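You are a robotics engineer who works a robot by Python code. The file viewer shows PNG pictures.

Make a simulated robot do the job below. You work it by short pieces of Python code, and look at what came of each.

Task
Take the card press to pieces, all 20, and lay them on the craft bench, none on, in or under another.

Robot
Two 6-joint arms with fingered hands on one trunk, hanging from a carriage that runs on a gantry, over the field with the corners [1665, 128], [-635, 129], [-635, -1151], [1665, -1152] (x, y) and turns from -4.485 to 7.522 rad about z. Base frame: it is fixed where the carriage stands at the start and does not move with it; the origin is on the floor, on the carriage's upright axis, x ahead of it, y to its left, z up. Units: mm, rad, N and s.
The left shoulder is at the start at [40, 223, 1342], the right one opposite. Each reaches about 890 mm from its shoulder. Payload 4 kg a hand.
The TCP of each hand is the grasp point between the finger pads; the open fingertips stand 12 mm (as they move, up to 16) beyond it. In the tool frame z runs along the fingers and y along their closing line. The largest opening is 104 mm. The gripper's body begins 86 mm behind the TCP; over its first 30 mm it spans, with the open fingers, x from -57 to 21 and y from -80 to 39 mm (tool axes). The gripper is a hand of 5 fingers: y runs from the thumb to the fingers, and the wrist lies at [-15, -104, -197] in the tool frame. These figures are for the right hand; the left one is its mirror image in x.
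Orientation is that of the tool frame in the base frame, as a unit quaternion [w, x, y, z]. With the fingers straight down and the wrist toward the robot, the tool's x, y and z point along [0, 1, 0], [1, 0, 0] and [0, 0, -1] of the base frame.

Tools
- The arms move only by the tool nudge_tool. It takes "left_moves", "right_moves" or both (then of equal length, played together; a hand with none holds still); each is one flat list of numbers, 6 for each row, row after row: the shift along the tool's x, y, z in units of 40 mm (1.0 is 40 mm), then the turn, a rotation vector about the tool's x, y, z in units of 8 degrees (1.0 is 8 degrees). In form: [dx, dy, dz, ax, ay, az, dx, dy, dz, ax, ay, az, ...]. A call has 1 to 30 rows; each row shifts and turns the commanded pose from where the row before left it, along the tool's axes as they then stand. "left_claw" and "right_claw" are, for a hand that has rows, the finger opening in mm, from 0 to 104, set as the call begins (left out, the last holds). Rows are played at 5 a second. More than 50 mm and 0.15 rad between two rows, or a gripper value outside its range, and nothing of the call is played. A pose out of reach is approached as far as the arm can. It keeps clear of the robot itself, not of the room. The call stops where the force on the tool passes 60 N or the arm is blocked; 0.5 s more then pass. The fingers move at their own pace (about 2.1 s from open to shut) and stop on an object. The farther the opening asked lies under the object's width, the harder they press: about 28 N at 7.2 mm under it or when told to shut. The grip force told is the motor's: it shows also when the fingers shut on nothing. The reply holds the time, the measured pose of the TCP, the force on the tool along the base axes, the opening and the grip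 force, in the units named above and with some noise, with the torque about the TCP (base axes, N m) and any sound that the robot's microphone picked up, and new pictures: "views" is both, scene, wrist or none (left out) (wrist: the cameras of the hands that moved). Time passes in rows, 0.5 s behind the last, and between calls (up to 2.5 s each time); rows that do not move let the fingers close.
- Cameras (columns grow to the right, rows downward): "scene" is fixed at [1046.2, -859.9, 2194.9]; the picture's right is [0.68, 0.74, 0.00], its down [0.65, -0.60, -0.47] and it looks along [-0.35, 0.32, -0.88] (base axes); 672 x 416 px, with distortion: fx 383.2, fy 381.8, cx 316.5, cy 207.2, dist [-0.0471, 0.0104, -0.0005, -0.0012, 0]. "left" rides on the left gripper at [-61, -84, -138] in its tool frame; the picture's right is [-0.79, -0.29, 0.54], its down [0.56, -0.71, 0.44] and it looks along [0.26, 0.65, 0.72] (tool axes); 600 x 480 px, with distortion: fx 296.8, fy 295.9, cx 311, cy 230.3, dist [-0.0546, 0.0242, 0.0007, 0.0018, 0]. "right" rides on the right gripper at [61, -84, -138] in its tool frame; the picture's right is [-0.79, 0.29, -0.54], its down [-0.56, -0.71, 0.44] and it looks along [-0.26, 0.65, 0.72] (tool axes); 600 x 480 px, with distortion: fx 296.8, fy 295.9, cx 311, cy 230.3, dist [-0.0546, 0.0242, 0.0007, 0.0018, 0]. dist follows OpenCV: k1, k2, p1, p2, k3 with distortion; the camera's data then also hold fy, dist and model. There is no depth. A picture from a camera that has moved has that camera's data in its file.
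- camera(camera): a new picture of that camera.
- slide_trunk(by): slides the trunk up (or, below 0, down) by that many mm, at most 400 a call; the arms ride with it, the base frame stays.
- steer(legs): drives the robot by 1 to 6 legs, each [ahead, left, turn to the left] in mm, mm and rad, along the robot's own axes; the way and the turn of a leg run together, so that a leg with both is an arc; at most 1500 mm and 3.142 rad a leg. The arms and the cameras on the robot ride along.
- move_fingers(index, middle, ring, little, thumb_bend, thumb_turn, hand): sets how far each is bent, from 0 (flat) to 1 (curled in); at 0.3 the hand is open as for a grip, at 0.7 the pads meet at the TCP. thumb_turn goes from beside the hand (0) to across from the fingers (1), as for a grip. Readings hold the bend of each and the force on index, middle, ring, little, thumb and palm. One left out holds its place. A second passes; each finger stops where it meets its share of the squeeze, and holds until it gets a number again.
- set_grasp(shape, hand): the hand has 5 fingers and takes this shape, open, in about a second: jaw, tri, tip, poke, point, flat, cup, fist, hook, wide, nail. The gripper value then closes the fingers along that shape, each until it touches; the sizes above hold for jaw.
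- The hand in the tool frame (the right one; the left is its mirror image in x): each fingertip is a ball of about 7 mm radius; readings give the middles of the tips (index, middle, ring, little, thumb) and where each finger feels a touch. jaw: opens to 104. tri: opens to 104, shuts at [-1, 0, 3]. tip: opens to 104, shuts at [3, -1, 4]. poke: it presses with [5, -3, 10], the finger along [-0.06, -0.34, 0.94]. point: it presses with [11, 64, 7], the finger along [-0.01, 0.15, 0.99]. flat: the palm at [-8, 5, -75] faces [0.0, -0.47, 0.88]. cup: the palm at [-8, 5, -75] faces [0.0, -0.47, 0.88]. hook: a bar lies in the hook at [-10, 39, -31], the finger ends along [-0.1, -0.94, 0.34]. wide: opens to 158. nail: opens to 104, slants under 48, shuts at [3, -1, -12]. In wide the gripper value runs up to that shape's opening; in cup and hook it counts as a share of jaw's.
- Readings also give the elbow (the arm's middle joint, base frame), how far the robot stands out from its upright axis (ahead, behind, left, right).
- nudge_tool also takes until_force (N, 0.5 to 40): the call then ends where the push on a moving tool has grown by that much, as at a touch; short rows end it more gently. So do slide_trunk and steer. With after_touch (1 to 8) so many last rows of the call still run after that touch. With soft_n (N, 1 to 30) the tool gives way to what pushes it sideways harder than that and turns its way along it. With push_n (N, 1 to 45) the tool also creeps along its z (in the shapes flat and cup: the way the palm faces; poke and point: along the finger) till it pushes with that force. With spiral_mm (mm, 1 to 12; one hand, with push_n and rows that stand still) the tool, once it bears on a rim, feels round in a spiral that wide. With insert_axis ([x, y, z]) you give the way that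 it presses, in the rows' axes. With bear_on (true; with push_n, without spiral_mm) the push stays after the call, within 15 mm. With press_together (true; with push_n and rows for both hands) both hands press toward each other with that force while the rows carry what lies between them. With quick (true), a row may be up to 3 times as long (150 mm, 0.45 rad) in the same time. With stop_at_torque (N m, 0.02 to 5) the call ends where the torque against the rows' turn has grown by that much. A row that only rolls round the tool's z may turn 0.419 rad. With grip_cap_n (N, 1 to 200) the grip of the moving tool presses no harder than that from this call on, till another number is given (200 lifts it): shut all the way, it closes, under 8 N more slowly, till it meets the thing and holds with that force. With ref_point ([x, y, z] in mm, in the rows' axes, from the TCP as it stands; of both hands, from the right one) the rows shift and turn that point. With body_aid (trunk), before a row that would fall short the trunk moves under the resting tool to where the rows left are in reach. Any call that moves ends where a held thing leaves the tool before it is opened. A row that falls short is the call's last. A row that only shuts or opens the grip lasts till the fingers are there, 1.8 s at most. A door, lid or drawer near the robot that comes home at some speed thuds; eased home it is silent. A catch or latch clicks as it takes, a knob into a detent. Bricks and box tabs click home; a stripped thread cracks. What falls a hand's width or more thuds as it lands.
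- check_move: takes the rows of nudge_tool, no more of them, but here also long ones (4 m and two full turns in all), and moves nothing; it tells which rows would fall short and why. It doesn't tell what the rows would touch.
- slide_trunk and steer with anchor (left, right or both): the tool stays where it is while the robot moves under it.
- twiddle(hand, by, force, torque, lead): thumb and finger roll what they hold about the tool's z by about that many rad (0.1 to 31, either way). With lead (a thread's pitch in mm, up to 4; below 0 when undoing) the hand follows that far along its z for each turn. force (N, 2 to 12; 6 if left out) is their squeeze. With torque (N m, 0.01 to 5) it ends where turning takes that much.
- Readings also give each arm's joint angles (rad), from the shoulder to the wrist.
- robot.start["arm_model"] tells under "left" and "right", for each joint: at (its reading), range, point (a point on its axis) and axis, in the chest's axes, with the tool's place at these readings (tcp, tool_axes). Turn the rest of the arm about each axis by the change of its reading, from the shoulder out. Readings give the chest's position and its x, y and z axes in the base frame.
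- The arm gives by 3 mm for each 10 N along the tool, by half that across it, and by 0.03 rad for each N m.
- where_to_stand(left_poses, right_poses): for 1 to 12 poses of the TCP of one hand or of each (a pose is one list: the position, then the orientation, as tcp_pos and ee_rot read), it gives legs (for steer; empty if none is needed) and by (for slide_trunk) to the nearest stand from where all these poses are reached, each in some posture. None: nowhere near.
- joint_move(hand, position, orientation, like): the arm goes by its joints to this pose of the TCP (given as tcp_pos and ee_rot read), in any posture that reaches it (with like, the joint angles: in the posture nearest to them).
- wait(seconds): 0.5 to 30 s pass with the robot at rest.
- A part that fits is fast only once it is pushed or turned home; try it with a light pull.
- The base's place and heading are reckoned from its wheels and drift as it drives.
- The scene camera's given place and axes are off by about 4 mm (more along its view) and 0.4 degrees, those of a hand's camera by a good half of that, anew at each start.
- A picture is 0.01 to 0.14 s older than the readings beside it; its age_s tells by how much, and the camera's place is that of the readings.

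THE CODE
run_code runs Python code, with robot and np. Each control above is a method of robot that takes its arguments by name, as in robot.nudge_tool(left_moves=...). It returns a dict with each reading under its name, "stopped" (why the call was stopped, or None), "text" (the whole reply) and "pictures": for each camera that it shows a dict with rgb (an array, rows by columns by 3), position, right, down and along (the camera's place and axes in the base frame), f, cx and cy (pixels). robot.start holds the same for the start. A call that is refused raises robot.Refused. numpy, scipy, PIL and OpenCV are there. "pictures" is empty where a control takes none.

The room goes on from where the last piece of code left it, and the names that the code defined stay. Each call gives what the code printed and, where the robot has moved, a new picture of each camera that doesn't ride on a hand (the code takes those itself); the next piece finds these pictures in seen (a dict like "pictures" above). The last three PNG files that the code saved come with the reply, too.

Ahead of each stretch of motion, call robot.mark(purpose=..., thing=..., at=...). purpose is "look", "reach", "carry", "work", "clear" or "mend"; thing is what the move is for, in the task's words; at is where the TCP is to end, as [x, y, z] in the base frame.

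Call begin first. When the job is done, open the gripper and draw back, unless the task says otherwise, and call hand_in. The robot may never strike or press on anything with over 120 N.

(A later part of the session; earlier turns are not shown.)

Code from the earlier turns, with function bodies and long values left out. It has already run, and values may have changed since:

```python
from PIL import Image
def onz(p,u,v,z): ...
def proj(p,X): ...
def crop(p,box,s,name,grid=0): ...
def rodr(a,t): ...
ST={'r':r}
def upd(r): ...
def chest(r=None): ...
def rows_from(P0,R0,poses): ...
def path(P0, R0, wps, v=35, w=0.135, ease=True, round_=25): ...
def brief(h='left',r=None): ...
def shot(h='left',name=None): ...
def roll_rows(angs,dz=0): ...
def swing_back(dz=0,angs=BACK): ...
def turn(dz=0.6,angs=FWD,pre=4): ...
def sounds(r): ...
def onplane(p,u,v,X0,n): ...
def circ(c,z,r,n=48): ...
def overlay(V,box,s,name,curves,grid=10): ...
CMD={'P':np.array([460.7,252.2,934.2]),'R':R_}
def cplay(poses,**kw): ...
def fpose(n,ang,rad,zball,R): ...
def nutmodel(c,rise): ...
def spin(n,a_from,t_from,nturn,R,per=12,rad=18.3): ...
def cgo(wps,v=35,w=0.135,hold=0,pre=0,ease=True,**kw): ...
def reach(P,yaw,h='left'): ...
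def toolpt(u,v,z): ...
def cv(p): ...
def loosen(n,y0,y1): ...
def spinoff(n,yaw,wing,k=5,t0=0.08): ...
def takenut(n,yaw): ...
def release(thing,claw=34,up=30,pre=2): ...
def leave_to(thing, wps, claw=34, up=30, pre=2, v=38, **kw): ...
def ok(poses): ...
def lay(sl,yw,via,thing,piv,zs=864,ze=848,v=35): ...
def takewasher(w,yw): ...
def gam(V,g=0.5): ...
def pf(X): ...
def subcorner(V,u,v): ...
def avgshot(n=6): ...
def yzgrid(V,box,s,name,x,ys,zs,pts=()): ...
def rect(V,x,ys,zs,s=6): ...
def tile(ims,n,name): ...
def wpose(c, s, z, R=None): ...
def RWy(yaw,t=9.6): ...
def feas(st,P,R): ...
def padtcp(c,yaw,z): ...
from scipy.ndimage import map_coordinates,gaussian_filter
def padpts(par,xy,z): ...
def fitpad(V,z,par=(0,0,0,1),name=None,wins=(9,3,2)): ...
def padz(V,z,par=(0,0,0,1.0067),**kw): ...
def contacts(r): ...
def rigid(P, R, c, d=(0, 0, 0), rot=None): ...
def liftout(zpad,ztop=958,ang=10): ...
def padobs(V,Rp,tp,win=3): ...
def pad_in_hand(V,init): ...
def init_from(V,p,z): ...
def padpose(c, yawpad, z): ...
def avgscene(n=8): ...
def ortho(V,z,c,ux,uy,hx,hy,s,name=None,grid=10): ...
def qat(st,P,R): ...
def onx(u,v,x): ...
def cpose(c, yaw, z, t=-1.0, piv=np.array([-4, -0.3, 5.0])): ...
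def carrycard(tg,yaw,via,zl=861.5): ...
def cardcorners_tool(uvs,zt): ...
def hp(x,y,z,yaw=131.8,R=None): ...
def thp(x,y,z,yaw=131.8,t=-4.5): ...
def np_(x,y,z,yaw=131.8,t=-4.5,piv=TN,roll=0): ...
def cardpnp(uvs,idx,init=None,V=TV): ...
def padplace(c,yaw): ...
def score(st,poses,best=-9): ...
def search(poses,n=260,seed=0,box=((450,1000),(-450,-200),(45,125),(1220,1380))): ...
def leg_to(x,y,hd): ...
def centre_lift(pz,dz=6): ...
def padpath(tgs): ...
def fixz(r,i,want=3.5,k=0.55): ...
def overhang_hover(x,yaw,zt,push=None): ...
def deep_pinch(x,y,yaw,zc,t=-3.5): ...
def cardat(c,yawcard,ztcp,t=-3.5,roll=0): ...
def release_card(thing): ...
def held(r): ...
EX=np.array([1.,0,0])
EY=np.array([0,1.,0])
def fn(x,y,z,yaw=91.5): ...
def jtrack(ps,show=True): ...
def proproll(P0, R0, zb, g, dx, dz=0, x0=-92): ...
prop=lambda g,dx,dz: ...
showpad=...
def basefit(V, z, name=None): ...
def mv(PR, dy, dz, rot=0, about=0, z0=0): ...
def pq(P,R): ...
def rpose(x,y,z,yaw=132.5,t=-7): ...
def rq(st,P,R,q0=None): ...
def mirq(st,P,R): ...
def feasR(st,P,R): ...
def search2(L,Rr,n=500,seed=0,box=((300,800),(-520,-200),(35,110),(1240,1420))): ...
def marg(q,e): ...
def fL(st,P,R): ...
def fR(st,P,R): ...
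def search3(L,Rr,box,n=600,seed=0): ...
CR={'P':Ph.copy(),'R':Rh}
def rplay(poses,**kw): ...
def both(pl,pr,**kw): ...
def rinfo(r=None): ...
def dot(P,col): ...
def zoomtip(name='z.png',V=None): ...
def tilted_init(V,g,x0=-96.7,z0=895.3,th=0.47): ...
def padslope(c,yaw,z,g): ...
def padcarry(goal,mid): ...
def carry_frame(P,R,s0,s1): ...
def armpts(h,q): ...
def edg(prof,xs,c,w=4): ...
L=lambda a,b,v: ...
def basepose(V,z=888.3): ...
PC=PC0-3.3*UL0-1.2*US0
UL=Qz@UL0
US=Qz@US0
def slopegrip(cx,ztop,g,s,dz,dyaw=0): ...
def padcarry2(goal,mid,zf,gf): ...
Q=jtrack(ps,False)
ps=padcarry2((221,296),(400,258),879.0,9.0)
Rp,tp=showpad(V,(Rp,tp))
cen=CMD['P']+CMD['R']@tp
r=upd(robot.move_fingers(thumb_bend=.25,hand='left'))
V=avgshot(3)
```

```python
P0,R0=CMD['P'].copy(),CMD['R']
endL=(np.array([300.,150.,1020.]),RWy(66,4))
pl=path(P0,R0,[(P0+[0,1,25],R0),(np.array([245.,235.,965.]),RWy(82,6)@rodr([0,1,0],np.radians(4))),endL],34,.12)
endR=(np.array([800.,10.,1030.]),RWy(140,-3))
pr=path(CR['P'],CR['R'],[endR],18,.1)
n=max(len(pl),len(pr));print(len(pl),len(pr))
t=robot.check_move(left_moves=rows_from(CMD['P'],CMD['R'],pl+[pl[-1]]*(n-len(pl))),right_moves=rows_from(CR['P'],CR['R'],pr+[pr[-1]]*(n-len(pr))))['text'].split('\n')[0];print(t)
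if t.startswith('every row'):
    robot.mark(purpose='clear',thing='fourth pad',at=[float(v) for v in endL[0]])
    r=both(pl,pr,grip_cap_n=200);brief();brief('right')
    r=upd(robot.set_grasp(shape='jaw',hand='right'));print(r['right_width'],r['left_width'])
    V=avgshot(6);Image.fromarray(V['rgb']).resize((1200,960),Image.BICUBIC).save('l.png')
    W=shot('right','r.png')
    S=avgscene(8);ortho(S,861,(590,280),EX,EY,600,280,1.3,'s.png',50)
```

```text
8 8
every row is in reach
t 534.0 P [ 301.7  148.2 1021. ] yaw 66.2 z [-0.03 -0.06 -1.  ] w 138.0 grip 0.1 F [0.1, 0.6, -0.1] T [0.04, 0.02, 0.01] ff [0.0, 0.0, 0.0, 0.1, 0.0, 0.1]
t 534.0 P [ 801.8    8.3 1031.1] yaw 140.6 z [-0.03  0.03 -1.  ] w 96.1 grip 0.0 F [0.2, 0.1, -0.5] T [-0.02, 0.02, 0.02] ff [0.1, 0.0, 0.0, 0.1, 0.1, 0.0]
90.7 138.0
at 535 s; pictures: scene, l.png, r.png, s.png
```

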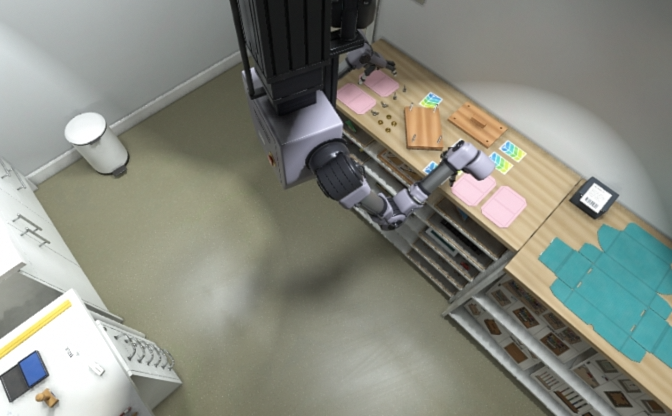

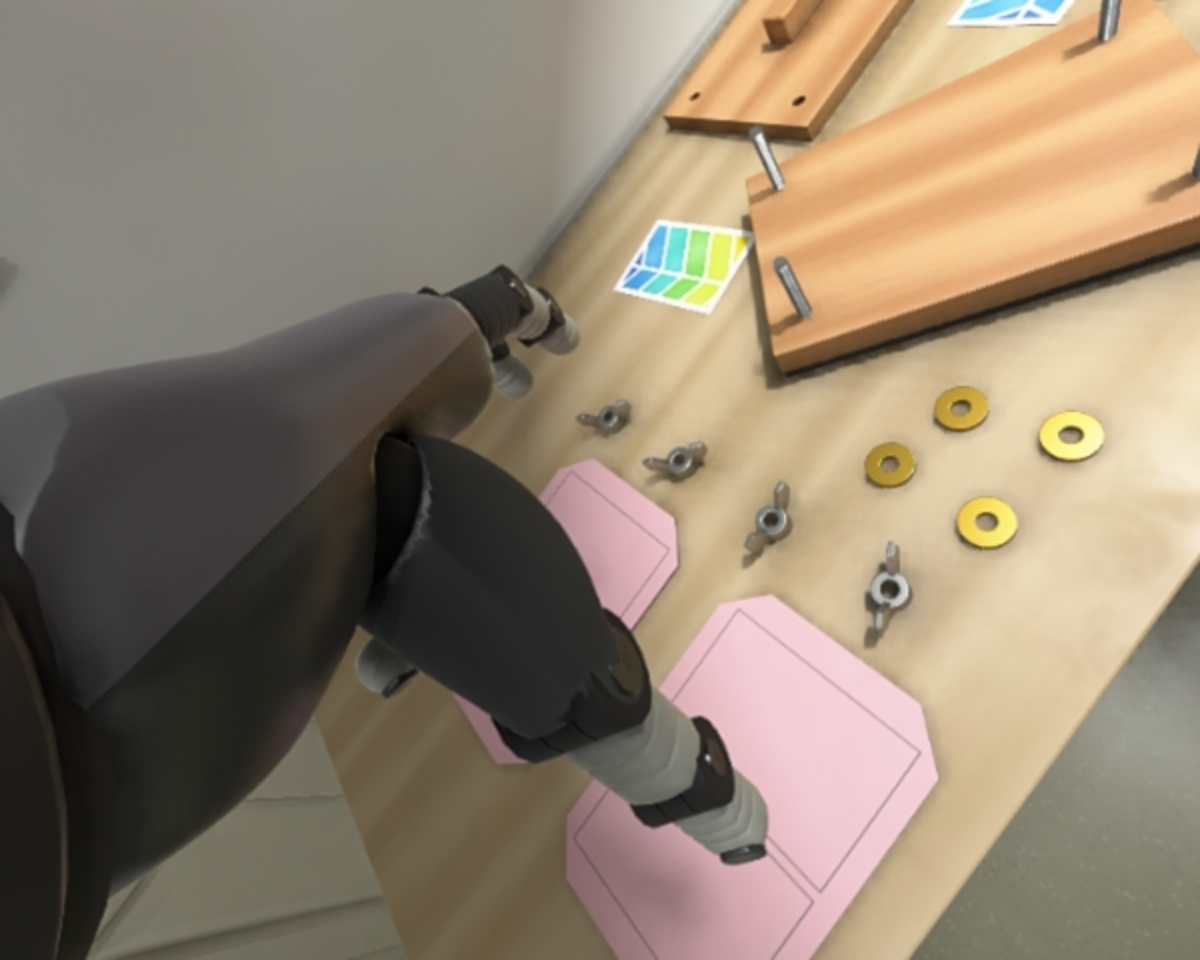

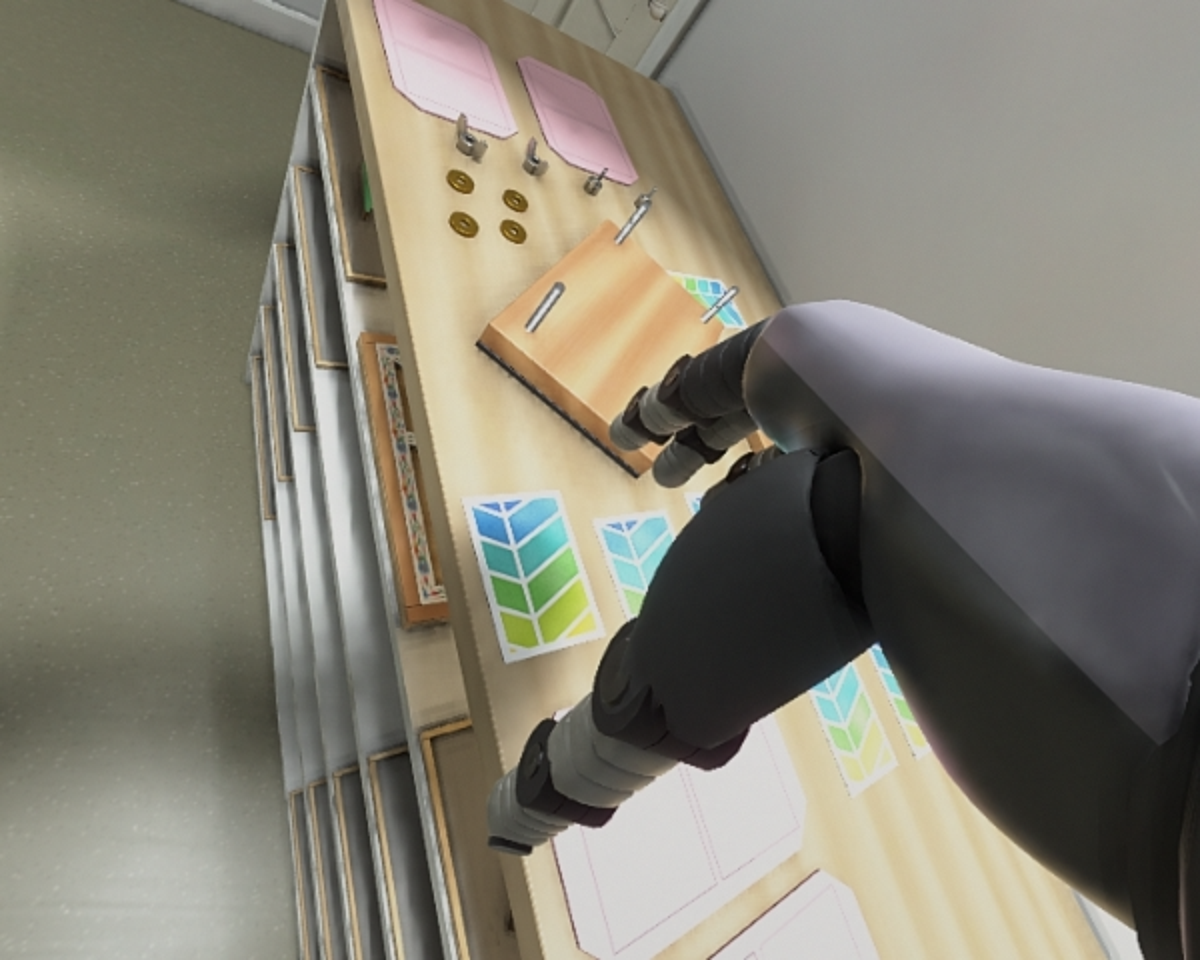

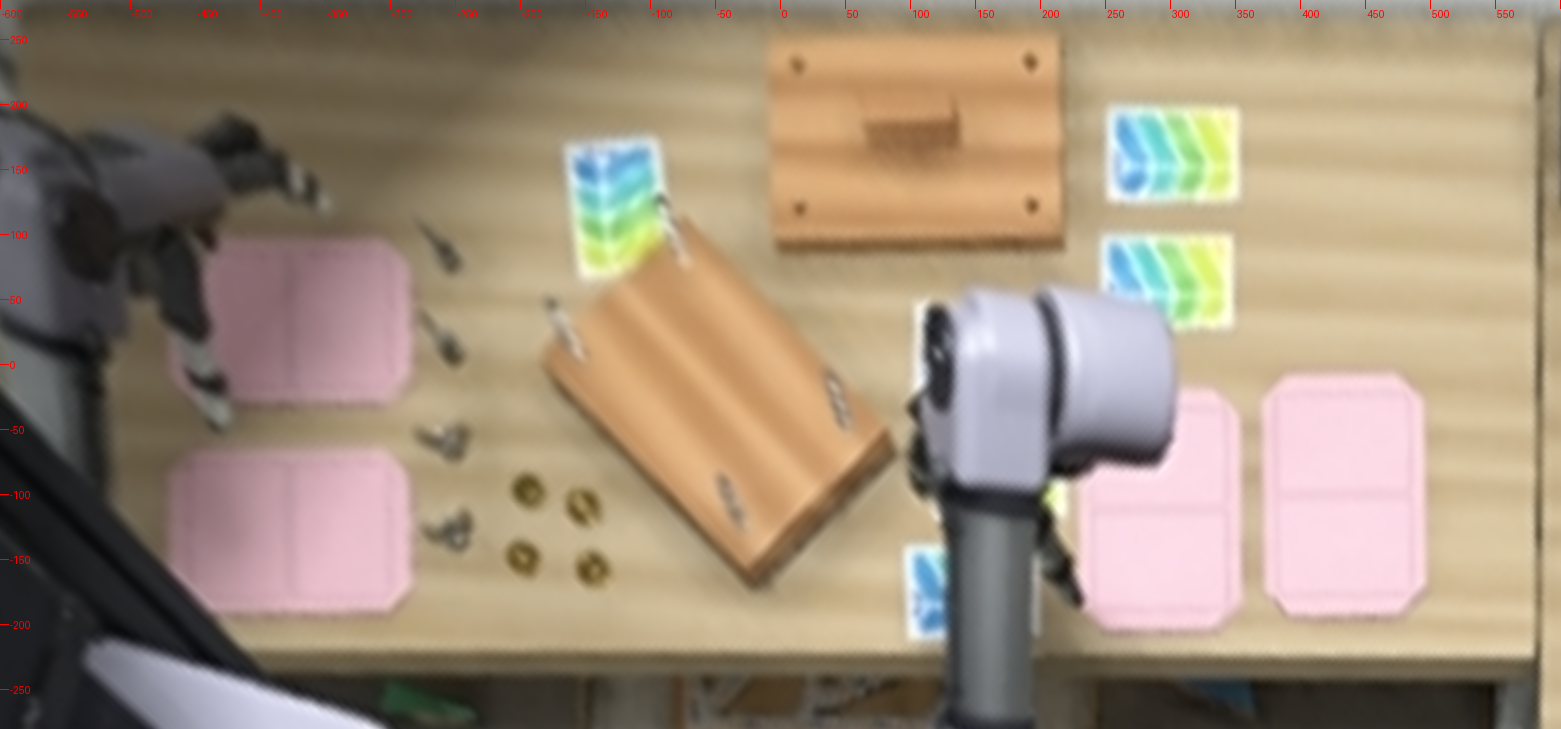

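```python
V=avgshot(10);crop(V,(295,75,415,195),8,'c.png',10)
ortho(V,860.8,PC-150*UL+20*US,UL,US,90,100,5,'o.png')
cs=[pf(onz(V,u,v,860.8)) for u,v in [(329.5,110),(307.3,144.5),(354.8,156.8)]]
print(np.round(cs,1),'hidden corner',(cs[0]+cs[2]-cs[1]).round(1),np.linalg.norm(cs[0]-cs[1]).round(1),np.linalg.norm(cs[2]-cs[1]).round(1))
print('base top corners',[pf(onz(V,u,v,888.3)).round(1) for u,v in [(373,90),(386,178.5)]])
```

```text
[[-188.5  111.6  860.8]
 [-231.4   58.4  860.8]
 [-154.6   -3.4  860.8]] hidden corner [-111.7   49.8  860.8] 68.4 98.6
base top corners [array([-107.9,   74. ,  888.3]), array([-110.6,  -76.3,  888.3])]
at 535 s; pictures: c.png, o.png
```

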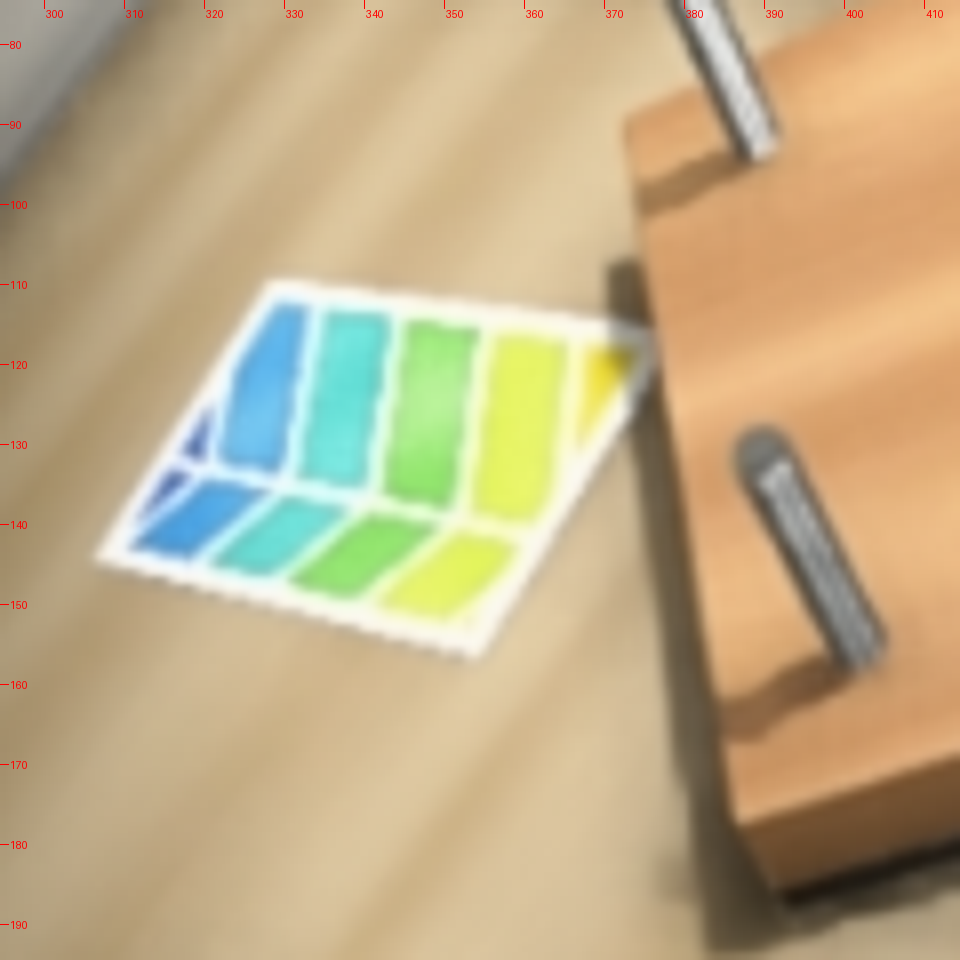

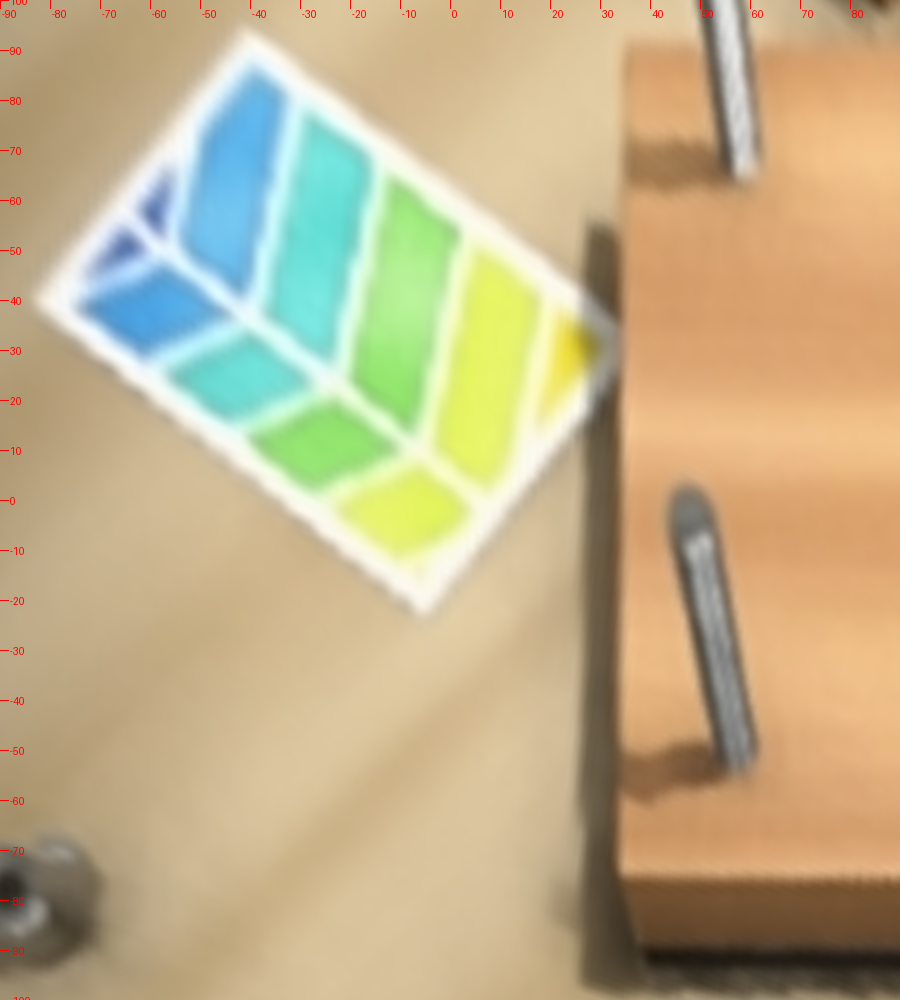

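```python
V=avgshot(16);g=V['rgb'].astype(float);print('camera',pf(V['position']).round(1))
def edgepts(A,B,z,ch,ts,win=4):
    A=np.array(A,float);B=np.array(B,float);d=(B-A)/np.linalg.norm(B-A);n=np.array([-d[1],d[0]]);out=[];o=np.arange(-win,win+.01,.1)
    for t in ts:
        p=A+(B-A)*t+np.outer(o,n);W_=PC+np.outer(p[:,0],UL)+np.outer(p[:,1],US)+[0,0,z];uv=proj(V,W_)
        prof=gaussian_filter(map_coordinates(ch,[uv[:,1],uv[:,0]],order=3),3);gr=np.abs(np.gradient(prof));i=np.argmax(gr);out.append(p[i])
    return np.array(out)
def line(P_):
    m=P_.mean(0);u,s,vt=np.linalg.svd(P_-m);return m,vt[0],round(s[1]/np.sqrt(len(P_)),2)
def cross(a,b):
    t=np.linalg.solve(np.stack([a[1],-b[1]],1),b[0]-a[0]);return a[0]+a[1]*t[0]
K=[(-190.5,114),(-233.5,60),(-155,-3.5),(-112,50.5)];blue=g[...,2]
Ls=[line(edgepts(K[i],K[(i+1)%4],860.8,blue,np.linspace(*rg,14),2.5)) for i,rg in enumerate([(.1,.9),(.1,.9),(.08,.72),(.18,.9)])]
Cs=[cross(Ls[i-1],Ls[i]) for i in range(4)];print([l[2] for l in Ls],np.round(Cs,1),[np.linalg.norm(Cs[i]-Cs[i-1]).round(1) for i in range(4)])
for zb in (887.3,888.3,889.3):
    lb=line(edgepts((-109.5,-70),(-108.5,20),zb,g[...,0],np.linspace(0,1,20),3));xb=lb[0][0]+lb[1][0]/lb[1][1]*(Cs[3][1]-lb[0][1])
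    print(zb,'base end at the corner',xb.round(1),'rms',lb[2],'gap',(xb-Cs[3][0]).round(1))
```

```text
camera [ -44.3 -280.3 1164. ]
[np.float64(0.11), np.float64(0.11), np.float64(0.18), np.float64(0.24)] [[-190.4  114.7]
 [-233.9   59.7]
 [-155.2   -3.2]
 [-111.    52.2]] [np.float64(101.0), np.float64(70.1), np.float64(100.7), np.float64(70.9)]
887.3 base end at the corner -109.1 rms 0.18 gap 1.9
888.3 base end at the corner -108.8 rms 0.16 gap 2.1
889.3 base end at the corner -108.6 rms 0.16 gap 2.4
at 535 s; pictures: none, as the robot has not moved
```

```python
c0,C0=chest();stN=(c0[0],c0[1],np.degrees(np.arctan2(C0[1,0],C0[0,0])),c0[2])
IT=np.array(ST['r']['left_fingertips'][0]);print(ST['r']['left_fingertips'],ST['r']['left_joint angles'])
def ipose(x,y,z,yaw,t=17):
    R=RWy(yaw,t);return PC+x*UL+y*US+[0,0,z]-R@IT,R
for yaw in (95,105,115,125,134):
    print(yaw,[(qat(stN,*ipose(x,28,z,yaw))[0].tolist(),round(fL(stN,*ipose(x,28,z,yaw)),2)) for x,z in ((-124,930),(-100,880))])
P,R=ipose(-122,28,880,110);print([pf(P+R@np.array(t_)).round(1) for t_ in ST['r']['left_fingertips']])
```

```text
[[-14.0, 87.5, -18.5], [9.8, 86.5, -17.4], [25.2, -16.1, -47.5], [40.2, -16.2, -52.5], [-2.8, -64.3, 0.3]] [0.267, 0.311, 0.0, 2.075, 0.361, -1.737, 0.065]
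95 [([0.73, -0.2, 0.0, 1.05, -0.32, -1.48, 0.48], np.float64(0.16)), ([0.67, -0.24, 0.0, 0.98, -0.36, -1.36, 0.53], np.float64(0.12))]
105 [([0.75, -0.24, 0.0, 0.98, -0.4, -1.48, 0.69], np.float64(0.12)), ([0.7, -0.27, 0.0, 0.9, -0.44, -1.36, 0.75], np.float64(0.09))]
115 [([0.8, -0.26, 0.0, 0.88, -0.46, -1.48, 0.9], np.float64(0.1)), ([0.75, -0.29, 0.0, 0.78, -0.5, -1.36, 0.98], np.float64(0.07))]
125 [([0.87, -0.28, 0.0, 0.73, -0.5, -1.47, 1.13], np.float64(0.08)), ([0.84, -0.31, 0.0, 0.62, -0.53, -1.35, 1.21], np.float64(0.03))]
134 [([0.97, -0.29, 0.0, 0.54, -0.5, -1.44, 1.35], np.float64(-0.01)), ([0.97, -0.31, 0.0, 0.36, -0.53, -1.3, 1.46], np.float64(-0.1))]
[array([-122.,   28.,  880.]), array([-130.7,    5.8,  879.2]), array([-55.8, -45.2, 938. ]), array([-63.2, -58.3, 942.8]), array([ 10.5, -44.6, 906.4])]
at 535 s; pictures: none, as the robot has not moved
```

```python
ps=path(CMD['P'],CMD['R'],[ipose(-140,12,960,64,13),ipose(-128,24,915,63),ipose(-126,25,888,63)],32,.1)+[ipose(-124.5,25,880.5,63)]
push=[ipose(x,25,880,63) for x in (-120,-115,-110,-105,-101)]
Q=jtrack(ps+push,False);print(Q.min(0).round(2),Q.max(0).round(2))
pts={'idx':IT,'mid':np.array([9.8,86.5,-17.4]),'thumb':np.array([-2.8,-64.3,.3]),'thumbMCP':np.array([-5,-45,-50.]),'ringPIP':np.array([28,30,-28.]),'ringDIP':np.array([27,0,-32.]),'litPIP':np.array([50,30,-28.]),'idxPIP':np.array([-13,70,-50.])}
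def clr(P_):
    a=pf(P_);d=min(np.hypot(np.hypot(a[0]-sx*87.6,a[1]-sy*53.7),max(a[2]-934.5,0)) for sx in(-1,1) for sy in(-1,1));return d
print({k:round(min(clr(P+R@v) for P,R in ps+push)) for k,v in pts.items()},{k:round(min((P+R@v)[2] for P,R in ps+push)) for k,v in pts.items()})
if ok(ps+push):
    robot.mark(purpose='mend',thing='base of the card press',at=[float(v) for v in push[-1][0]])
    r=cplay(ps+push);brief();print(r['left_fingertips'][0],r.get('left_touch'))
    V=avgshot(6);Image.fromarray(V['rgb']).resize((1200,960),Image.BICUBIC).save('l.png')
    ortho(V,888.3,PC-40*UL,UL,US,130,110,4,'o.png');W=shot('right','r.png')
```

```text
[ 0.31 -0.1   0.    0.97 -0.04 -1.74 -0.14] [ 0.73  0.26  0.    2.01  0.32 -1.34  0.02]
{'idx': 32, 'mid': 52, 'thumb': 68, 'thumbMCP': 38, 'ringPIP': 40, 'ringDIP': 29, 'litPIP': 58, 'idxPIP': 38} {'idx': 880, 'mid': 879, 'thumb': 906, 'thumbMCP': 949, 'ringPIP': 906, 'ringDIP': 918, 'litPIP': 906, 'idxPIP': 915}
every row is in reach
t 538.5 P [447.6 241.9 890.1] yaw 65.1 z [-0.13 -0.26 -0.96] w 140.4 grip 4.9 F [-6.9, 6.8, -2.4] T [-0.1, 0.11, 0.89] ff [10.5, 0.0, 0.0, 0.0, 0.0, 0.1]
[-15.9, 89.4, -21.6] [[-18.6, 87.0, -24.0], None, None, None, None]
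at 538 s; pictures: scene, l.png, o.png, r.png
```

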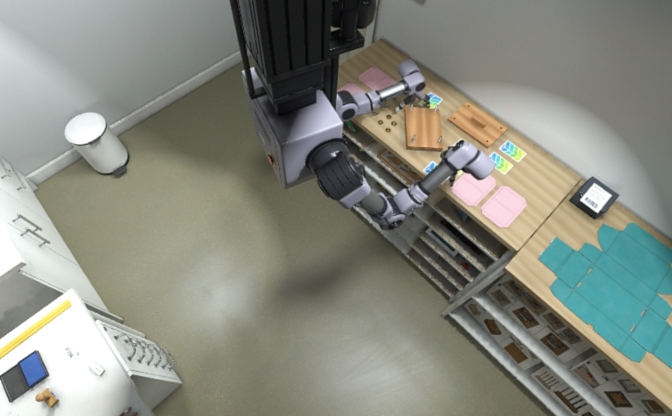

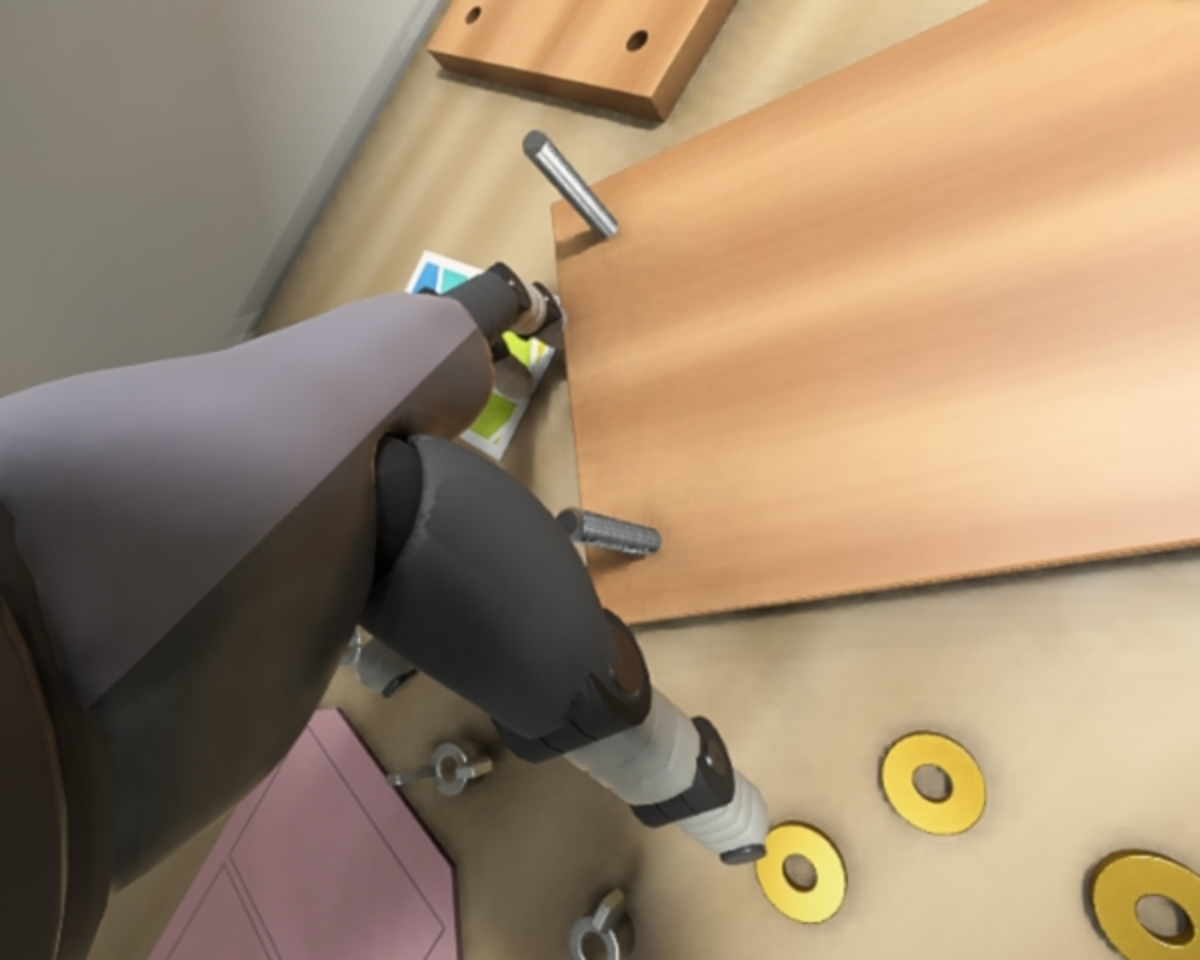

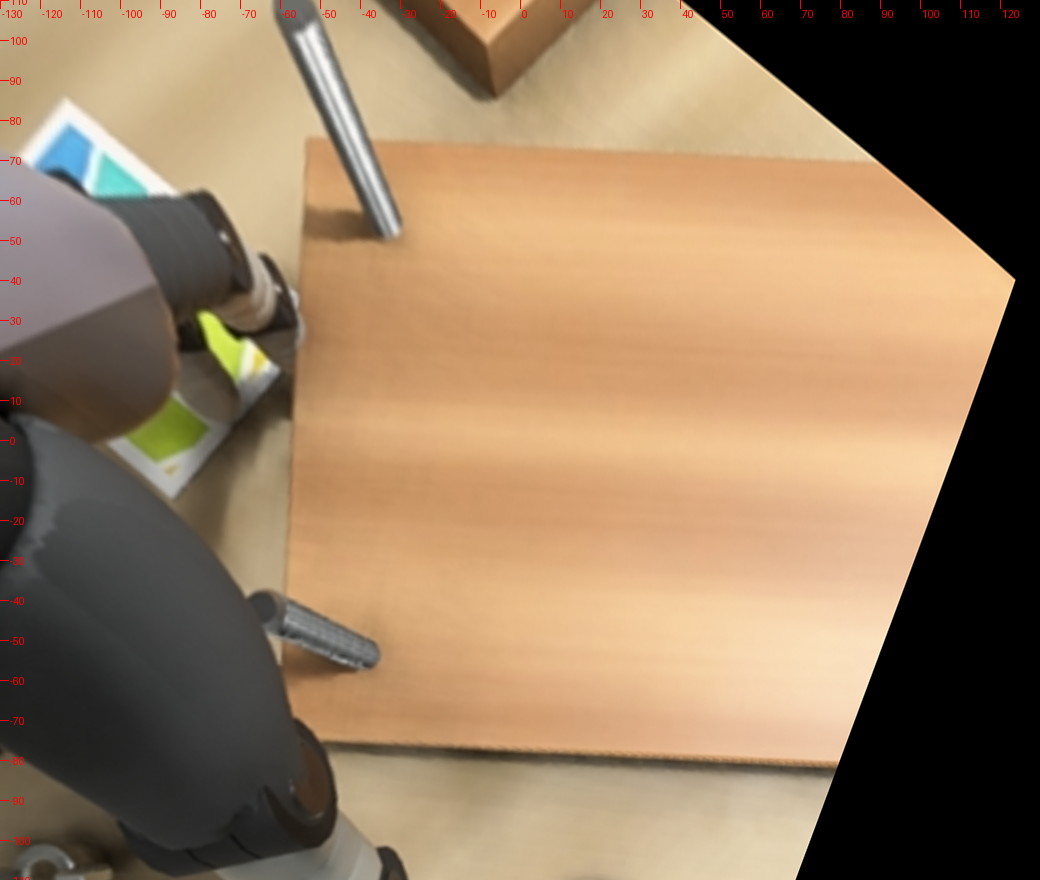

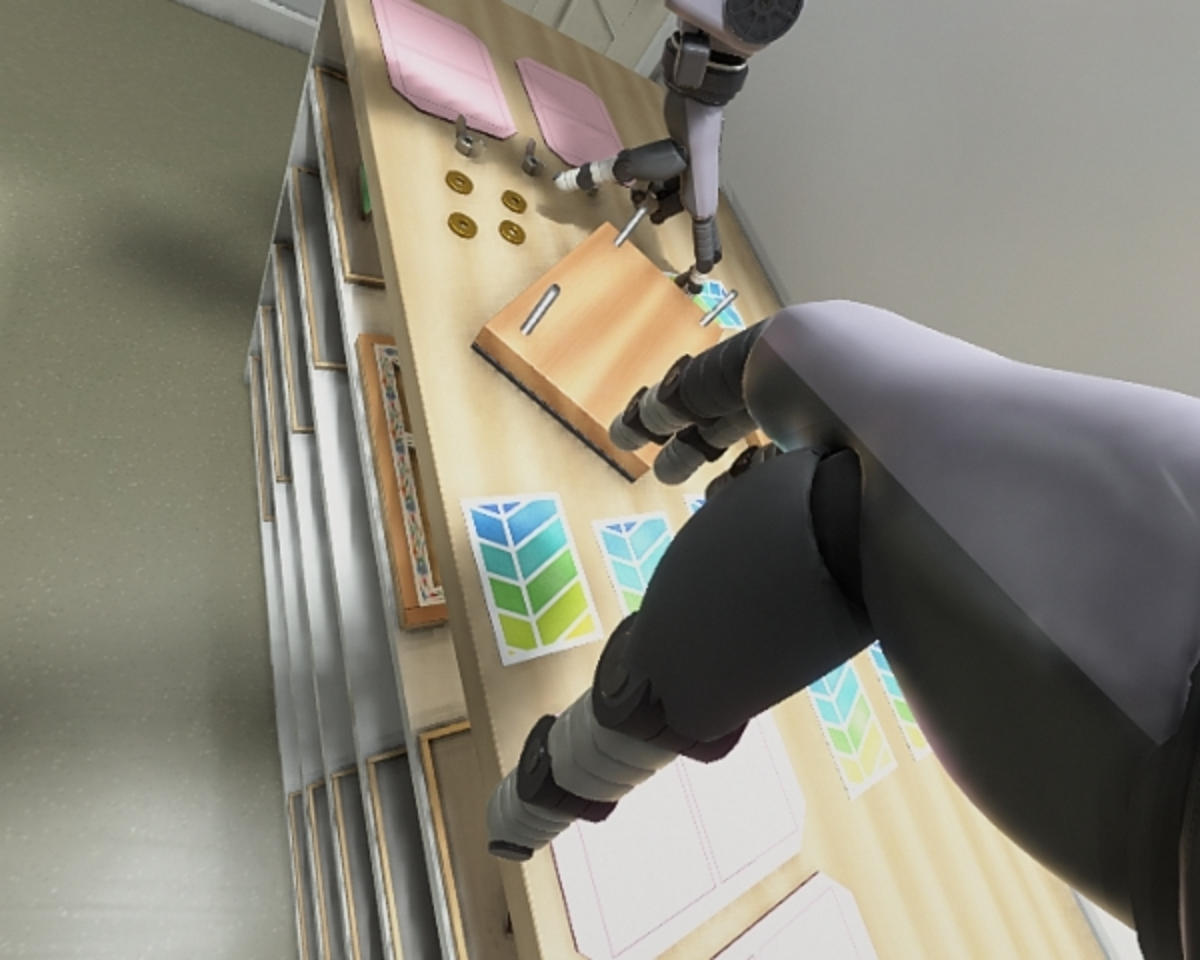

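```python
W0=W
push=[ipose(x,25,880,63) for x in (-98,-94,-90.5)]
robot.mark(purpose='mend',thing='base of the card press',at=[float(v) for v in push[-1][0]])
r=cplay(push);brief();print(r['left_fingertips'][0],r.get('left_touch'))
V=avgshot(6);Image.fromarray(V['rgb']).resize((1200,960),Image.BICUBIC).save('l.png');W=shot('right','r.png')
```

```text
t 539.6 P [455.9 233.3 889.5] yaw 65.3 z [-0.13 -0.26 -0.96] w 141.5 grip 5.7 F [-6.5, 9.4, -2.2] T [-0.15, 0.16, 1.01] ff [11.4, 0.0, 0.0, 0.0, 0.1, 0.0]
[-15.0, 89.6, -22.3] [[-19.0, 88.2, -23.3], None, None, None, None]
at 540 s; pictures: scene, l.png, r.png
```

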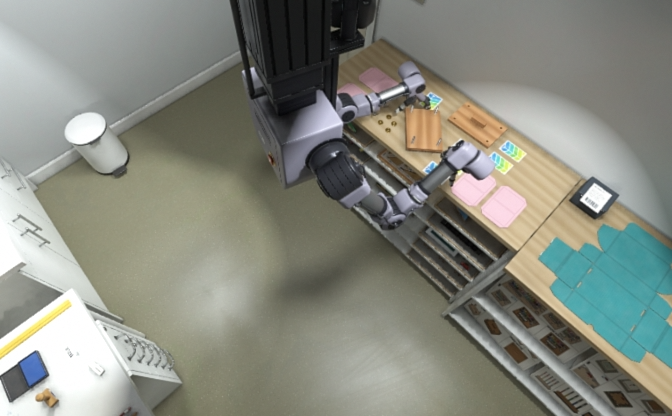

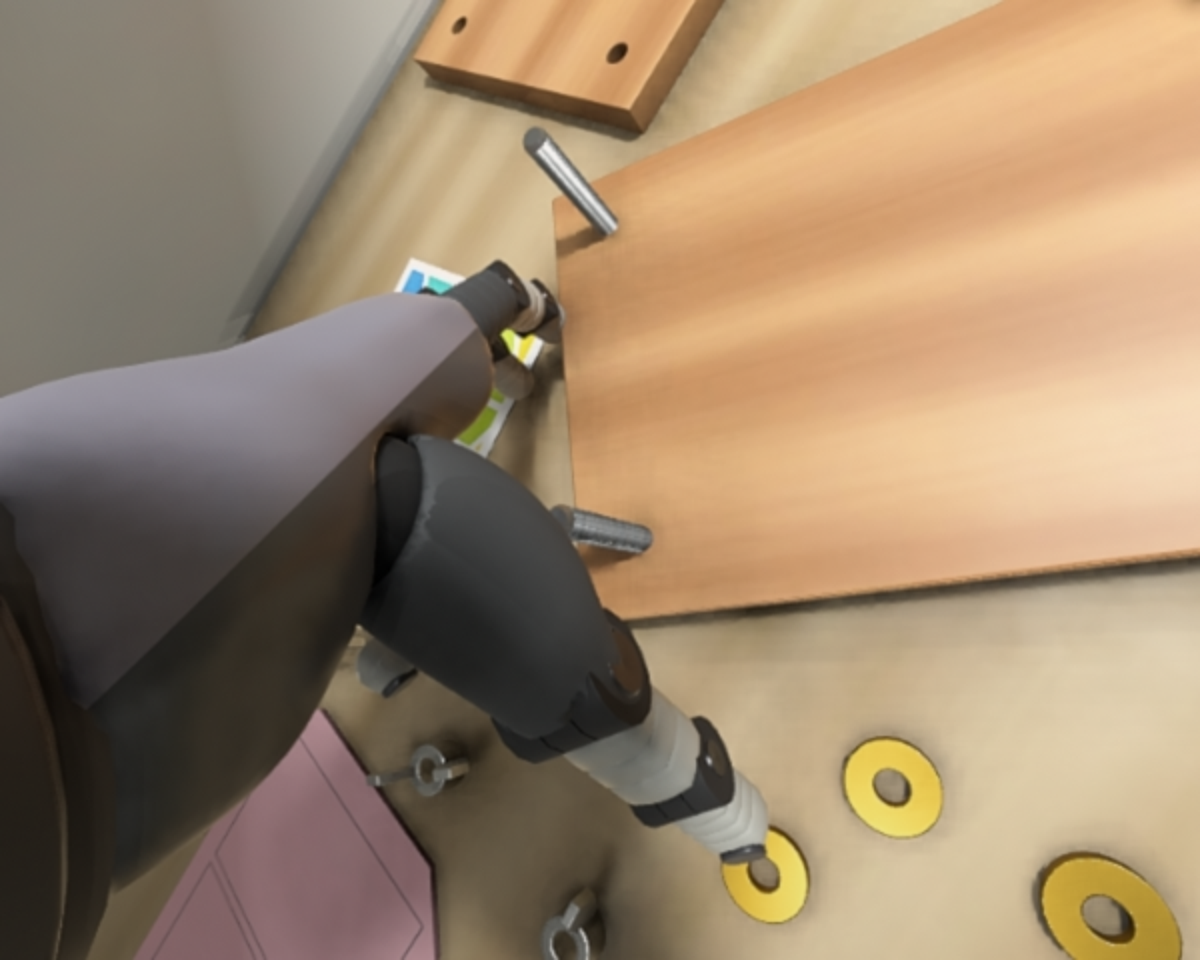

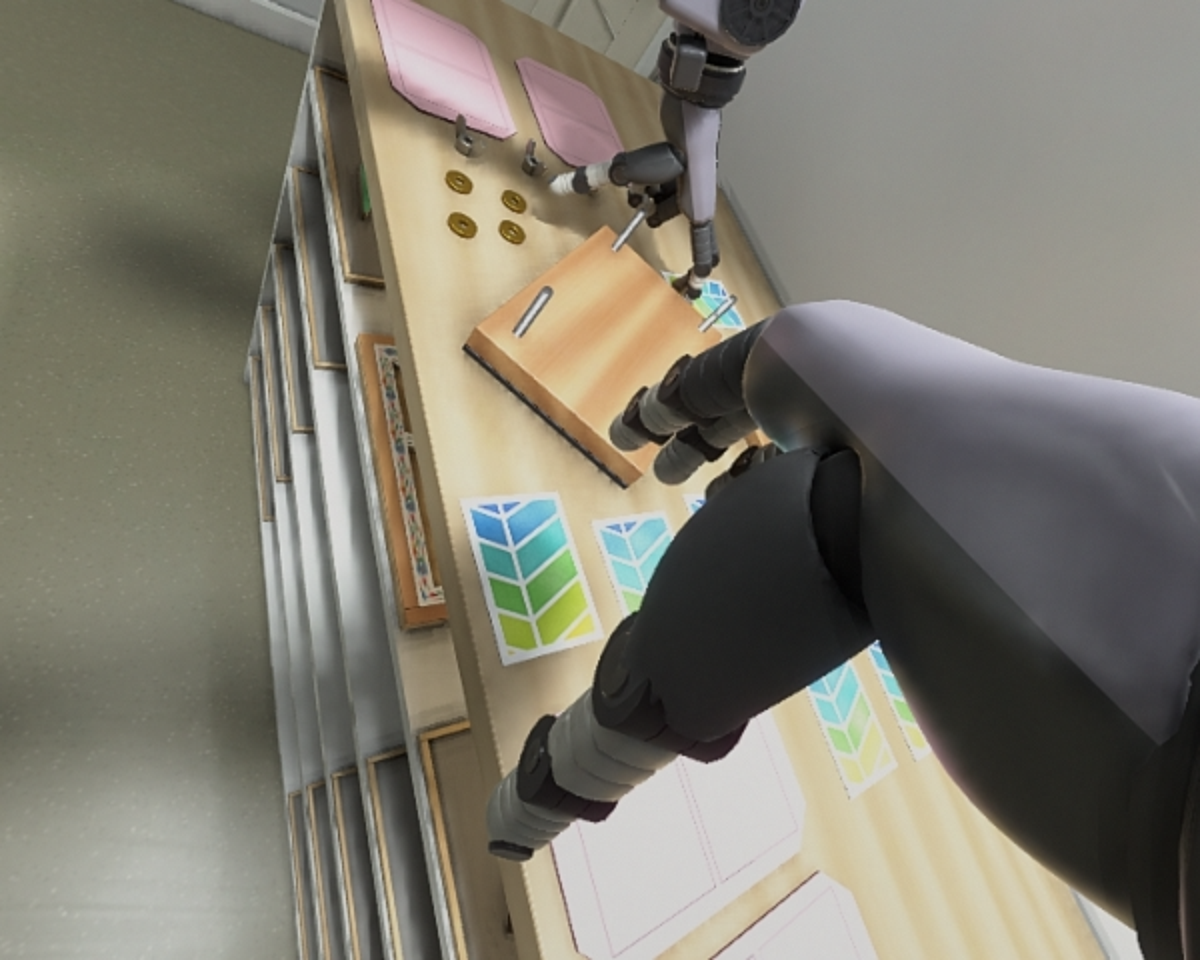

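```python
endL=(np.array([300.,165.,1020.]),RWy(64,6))
robot.mark(purpose='clear',thing='base of the card press',at=[float(v) for v in endL[0]])
ps=[ipose(-100,25,880,63),ipose(-113,25,883,63)]
ps+=path(*ps[-1],[ipose(-122,24,912,63),ipose(-140,12,962,64,13),endL],34,.1,ease=False)
if ok(ps):
    r=cplay(ps);brief();brief('right')
    V=avgshot(12);Image.fromarray(V['rgb']).resize((1200,960),Image.BICUBIC).save('l.png')
    g=V['rgb'].astype(float);blue=g[...,2]
    ortho(V,860.8,PC-150*UL+20*US,UL,US,90,100,5,'o.png')
    Ls=[line(edgepts(K[i],K[(i+1)%4],860.8,blue,np.linspace(*rg,14),4)) for i,rg in enumerate([(.1,.9),(.1,.9),(.08,.72),(.18,.9)])]
    Cs=[cross(Ls[i-1],Ls[i]) for i in range(4)];print([l[2] for l in Ls],np.round(Cs,1))
    lb=line(edgepts((-102,-70),(-97,20),888.3,g[...,0],np.linspace(0,1,20),6));xb=lb[0][0]+lb[1][0]/lb[1][1]*(Cs[3][1]-lb[0][1])
    print('base end',xb.round(1),'rms',lb[2],'gap',(xb-Cs[3][0]).round(1))
    S=avgscene(8);ortho(S,861,(590,280),EX,EY,600,280,1.3,'s.png',50)
```

```text
every row is in reach
t 541.8 P [ 300.   165.9 1020.5] yaw 64.0 z [-0.04 -0.09 -0.99] w 138.2 grip 0.1 F [-0.4, 0.4, -0.5] T [0.02, 0.02, 0.02] ff [0.1, 0.0, 0.0, 0.1, 0.0, 0.0]
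t 541.8 P [ 803.4    7.8 1031.7] yaw 140.6 z [-0.04  0.03 -1.  ] w 99.5 grip 0.0 F [-0.1, 0.6, 0.0] T [0.0, -0.02, -0.03] ff [0.0, 0.0, 0.1, 0.1, 0.2, 0.0]
[np.float64(0.04), np.float64(1.21), np.float64(1.96), np.float64(0.23)] [[-189.1  110.5]
 [-232.8   55.4]
 [-153.2   -4.9]
 [-109.7   49. ]]
base end -92.8 rms 1.77 gap 17.0
at 542 s; pictures: scene, l.png, o.png, s.png
```

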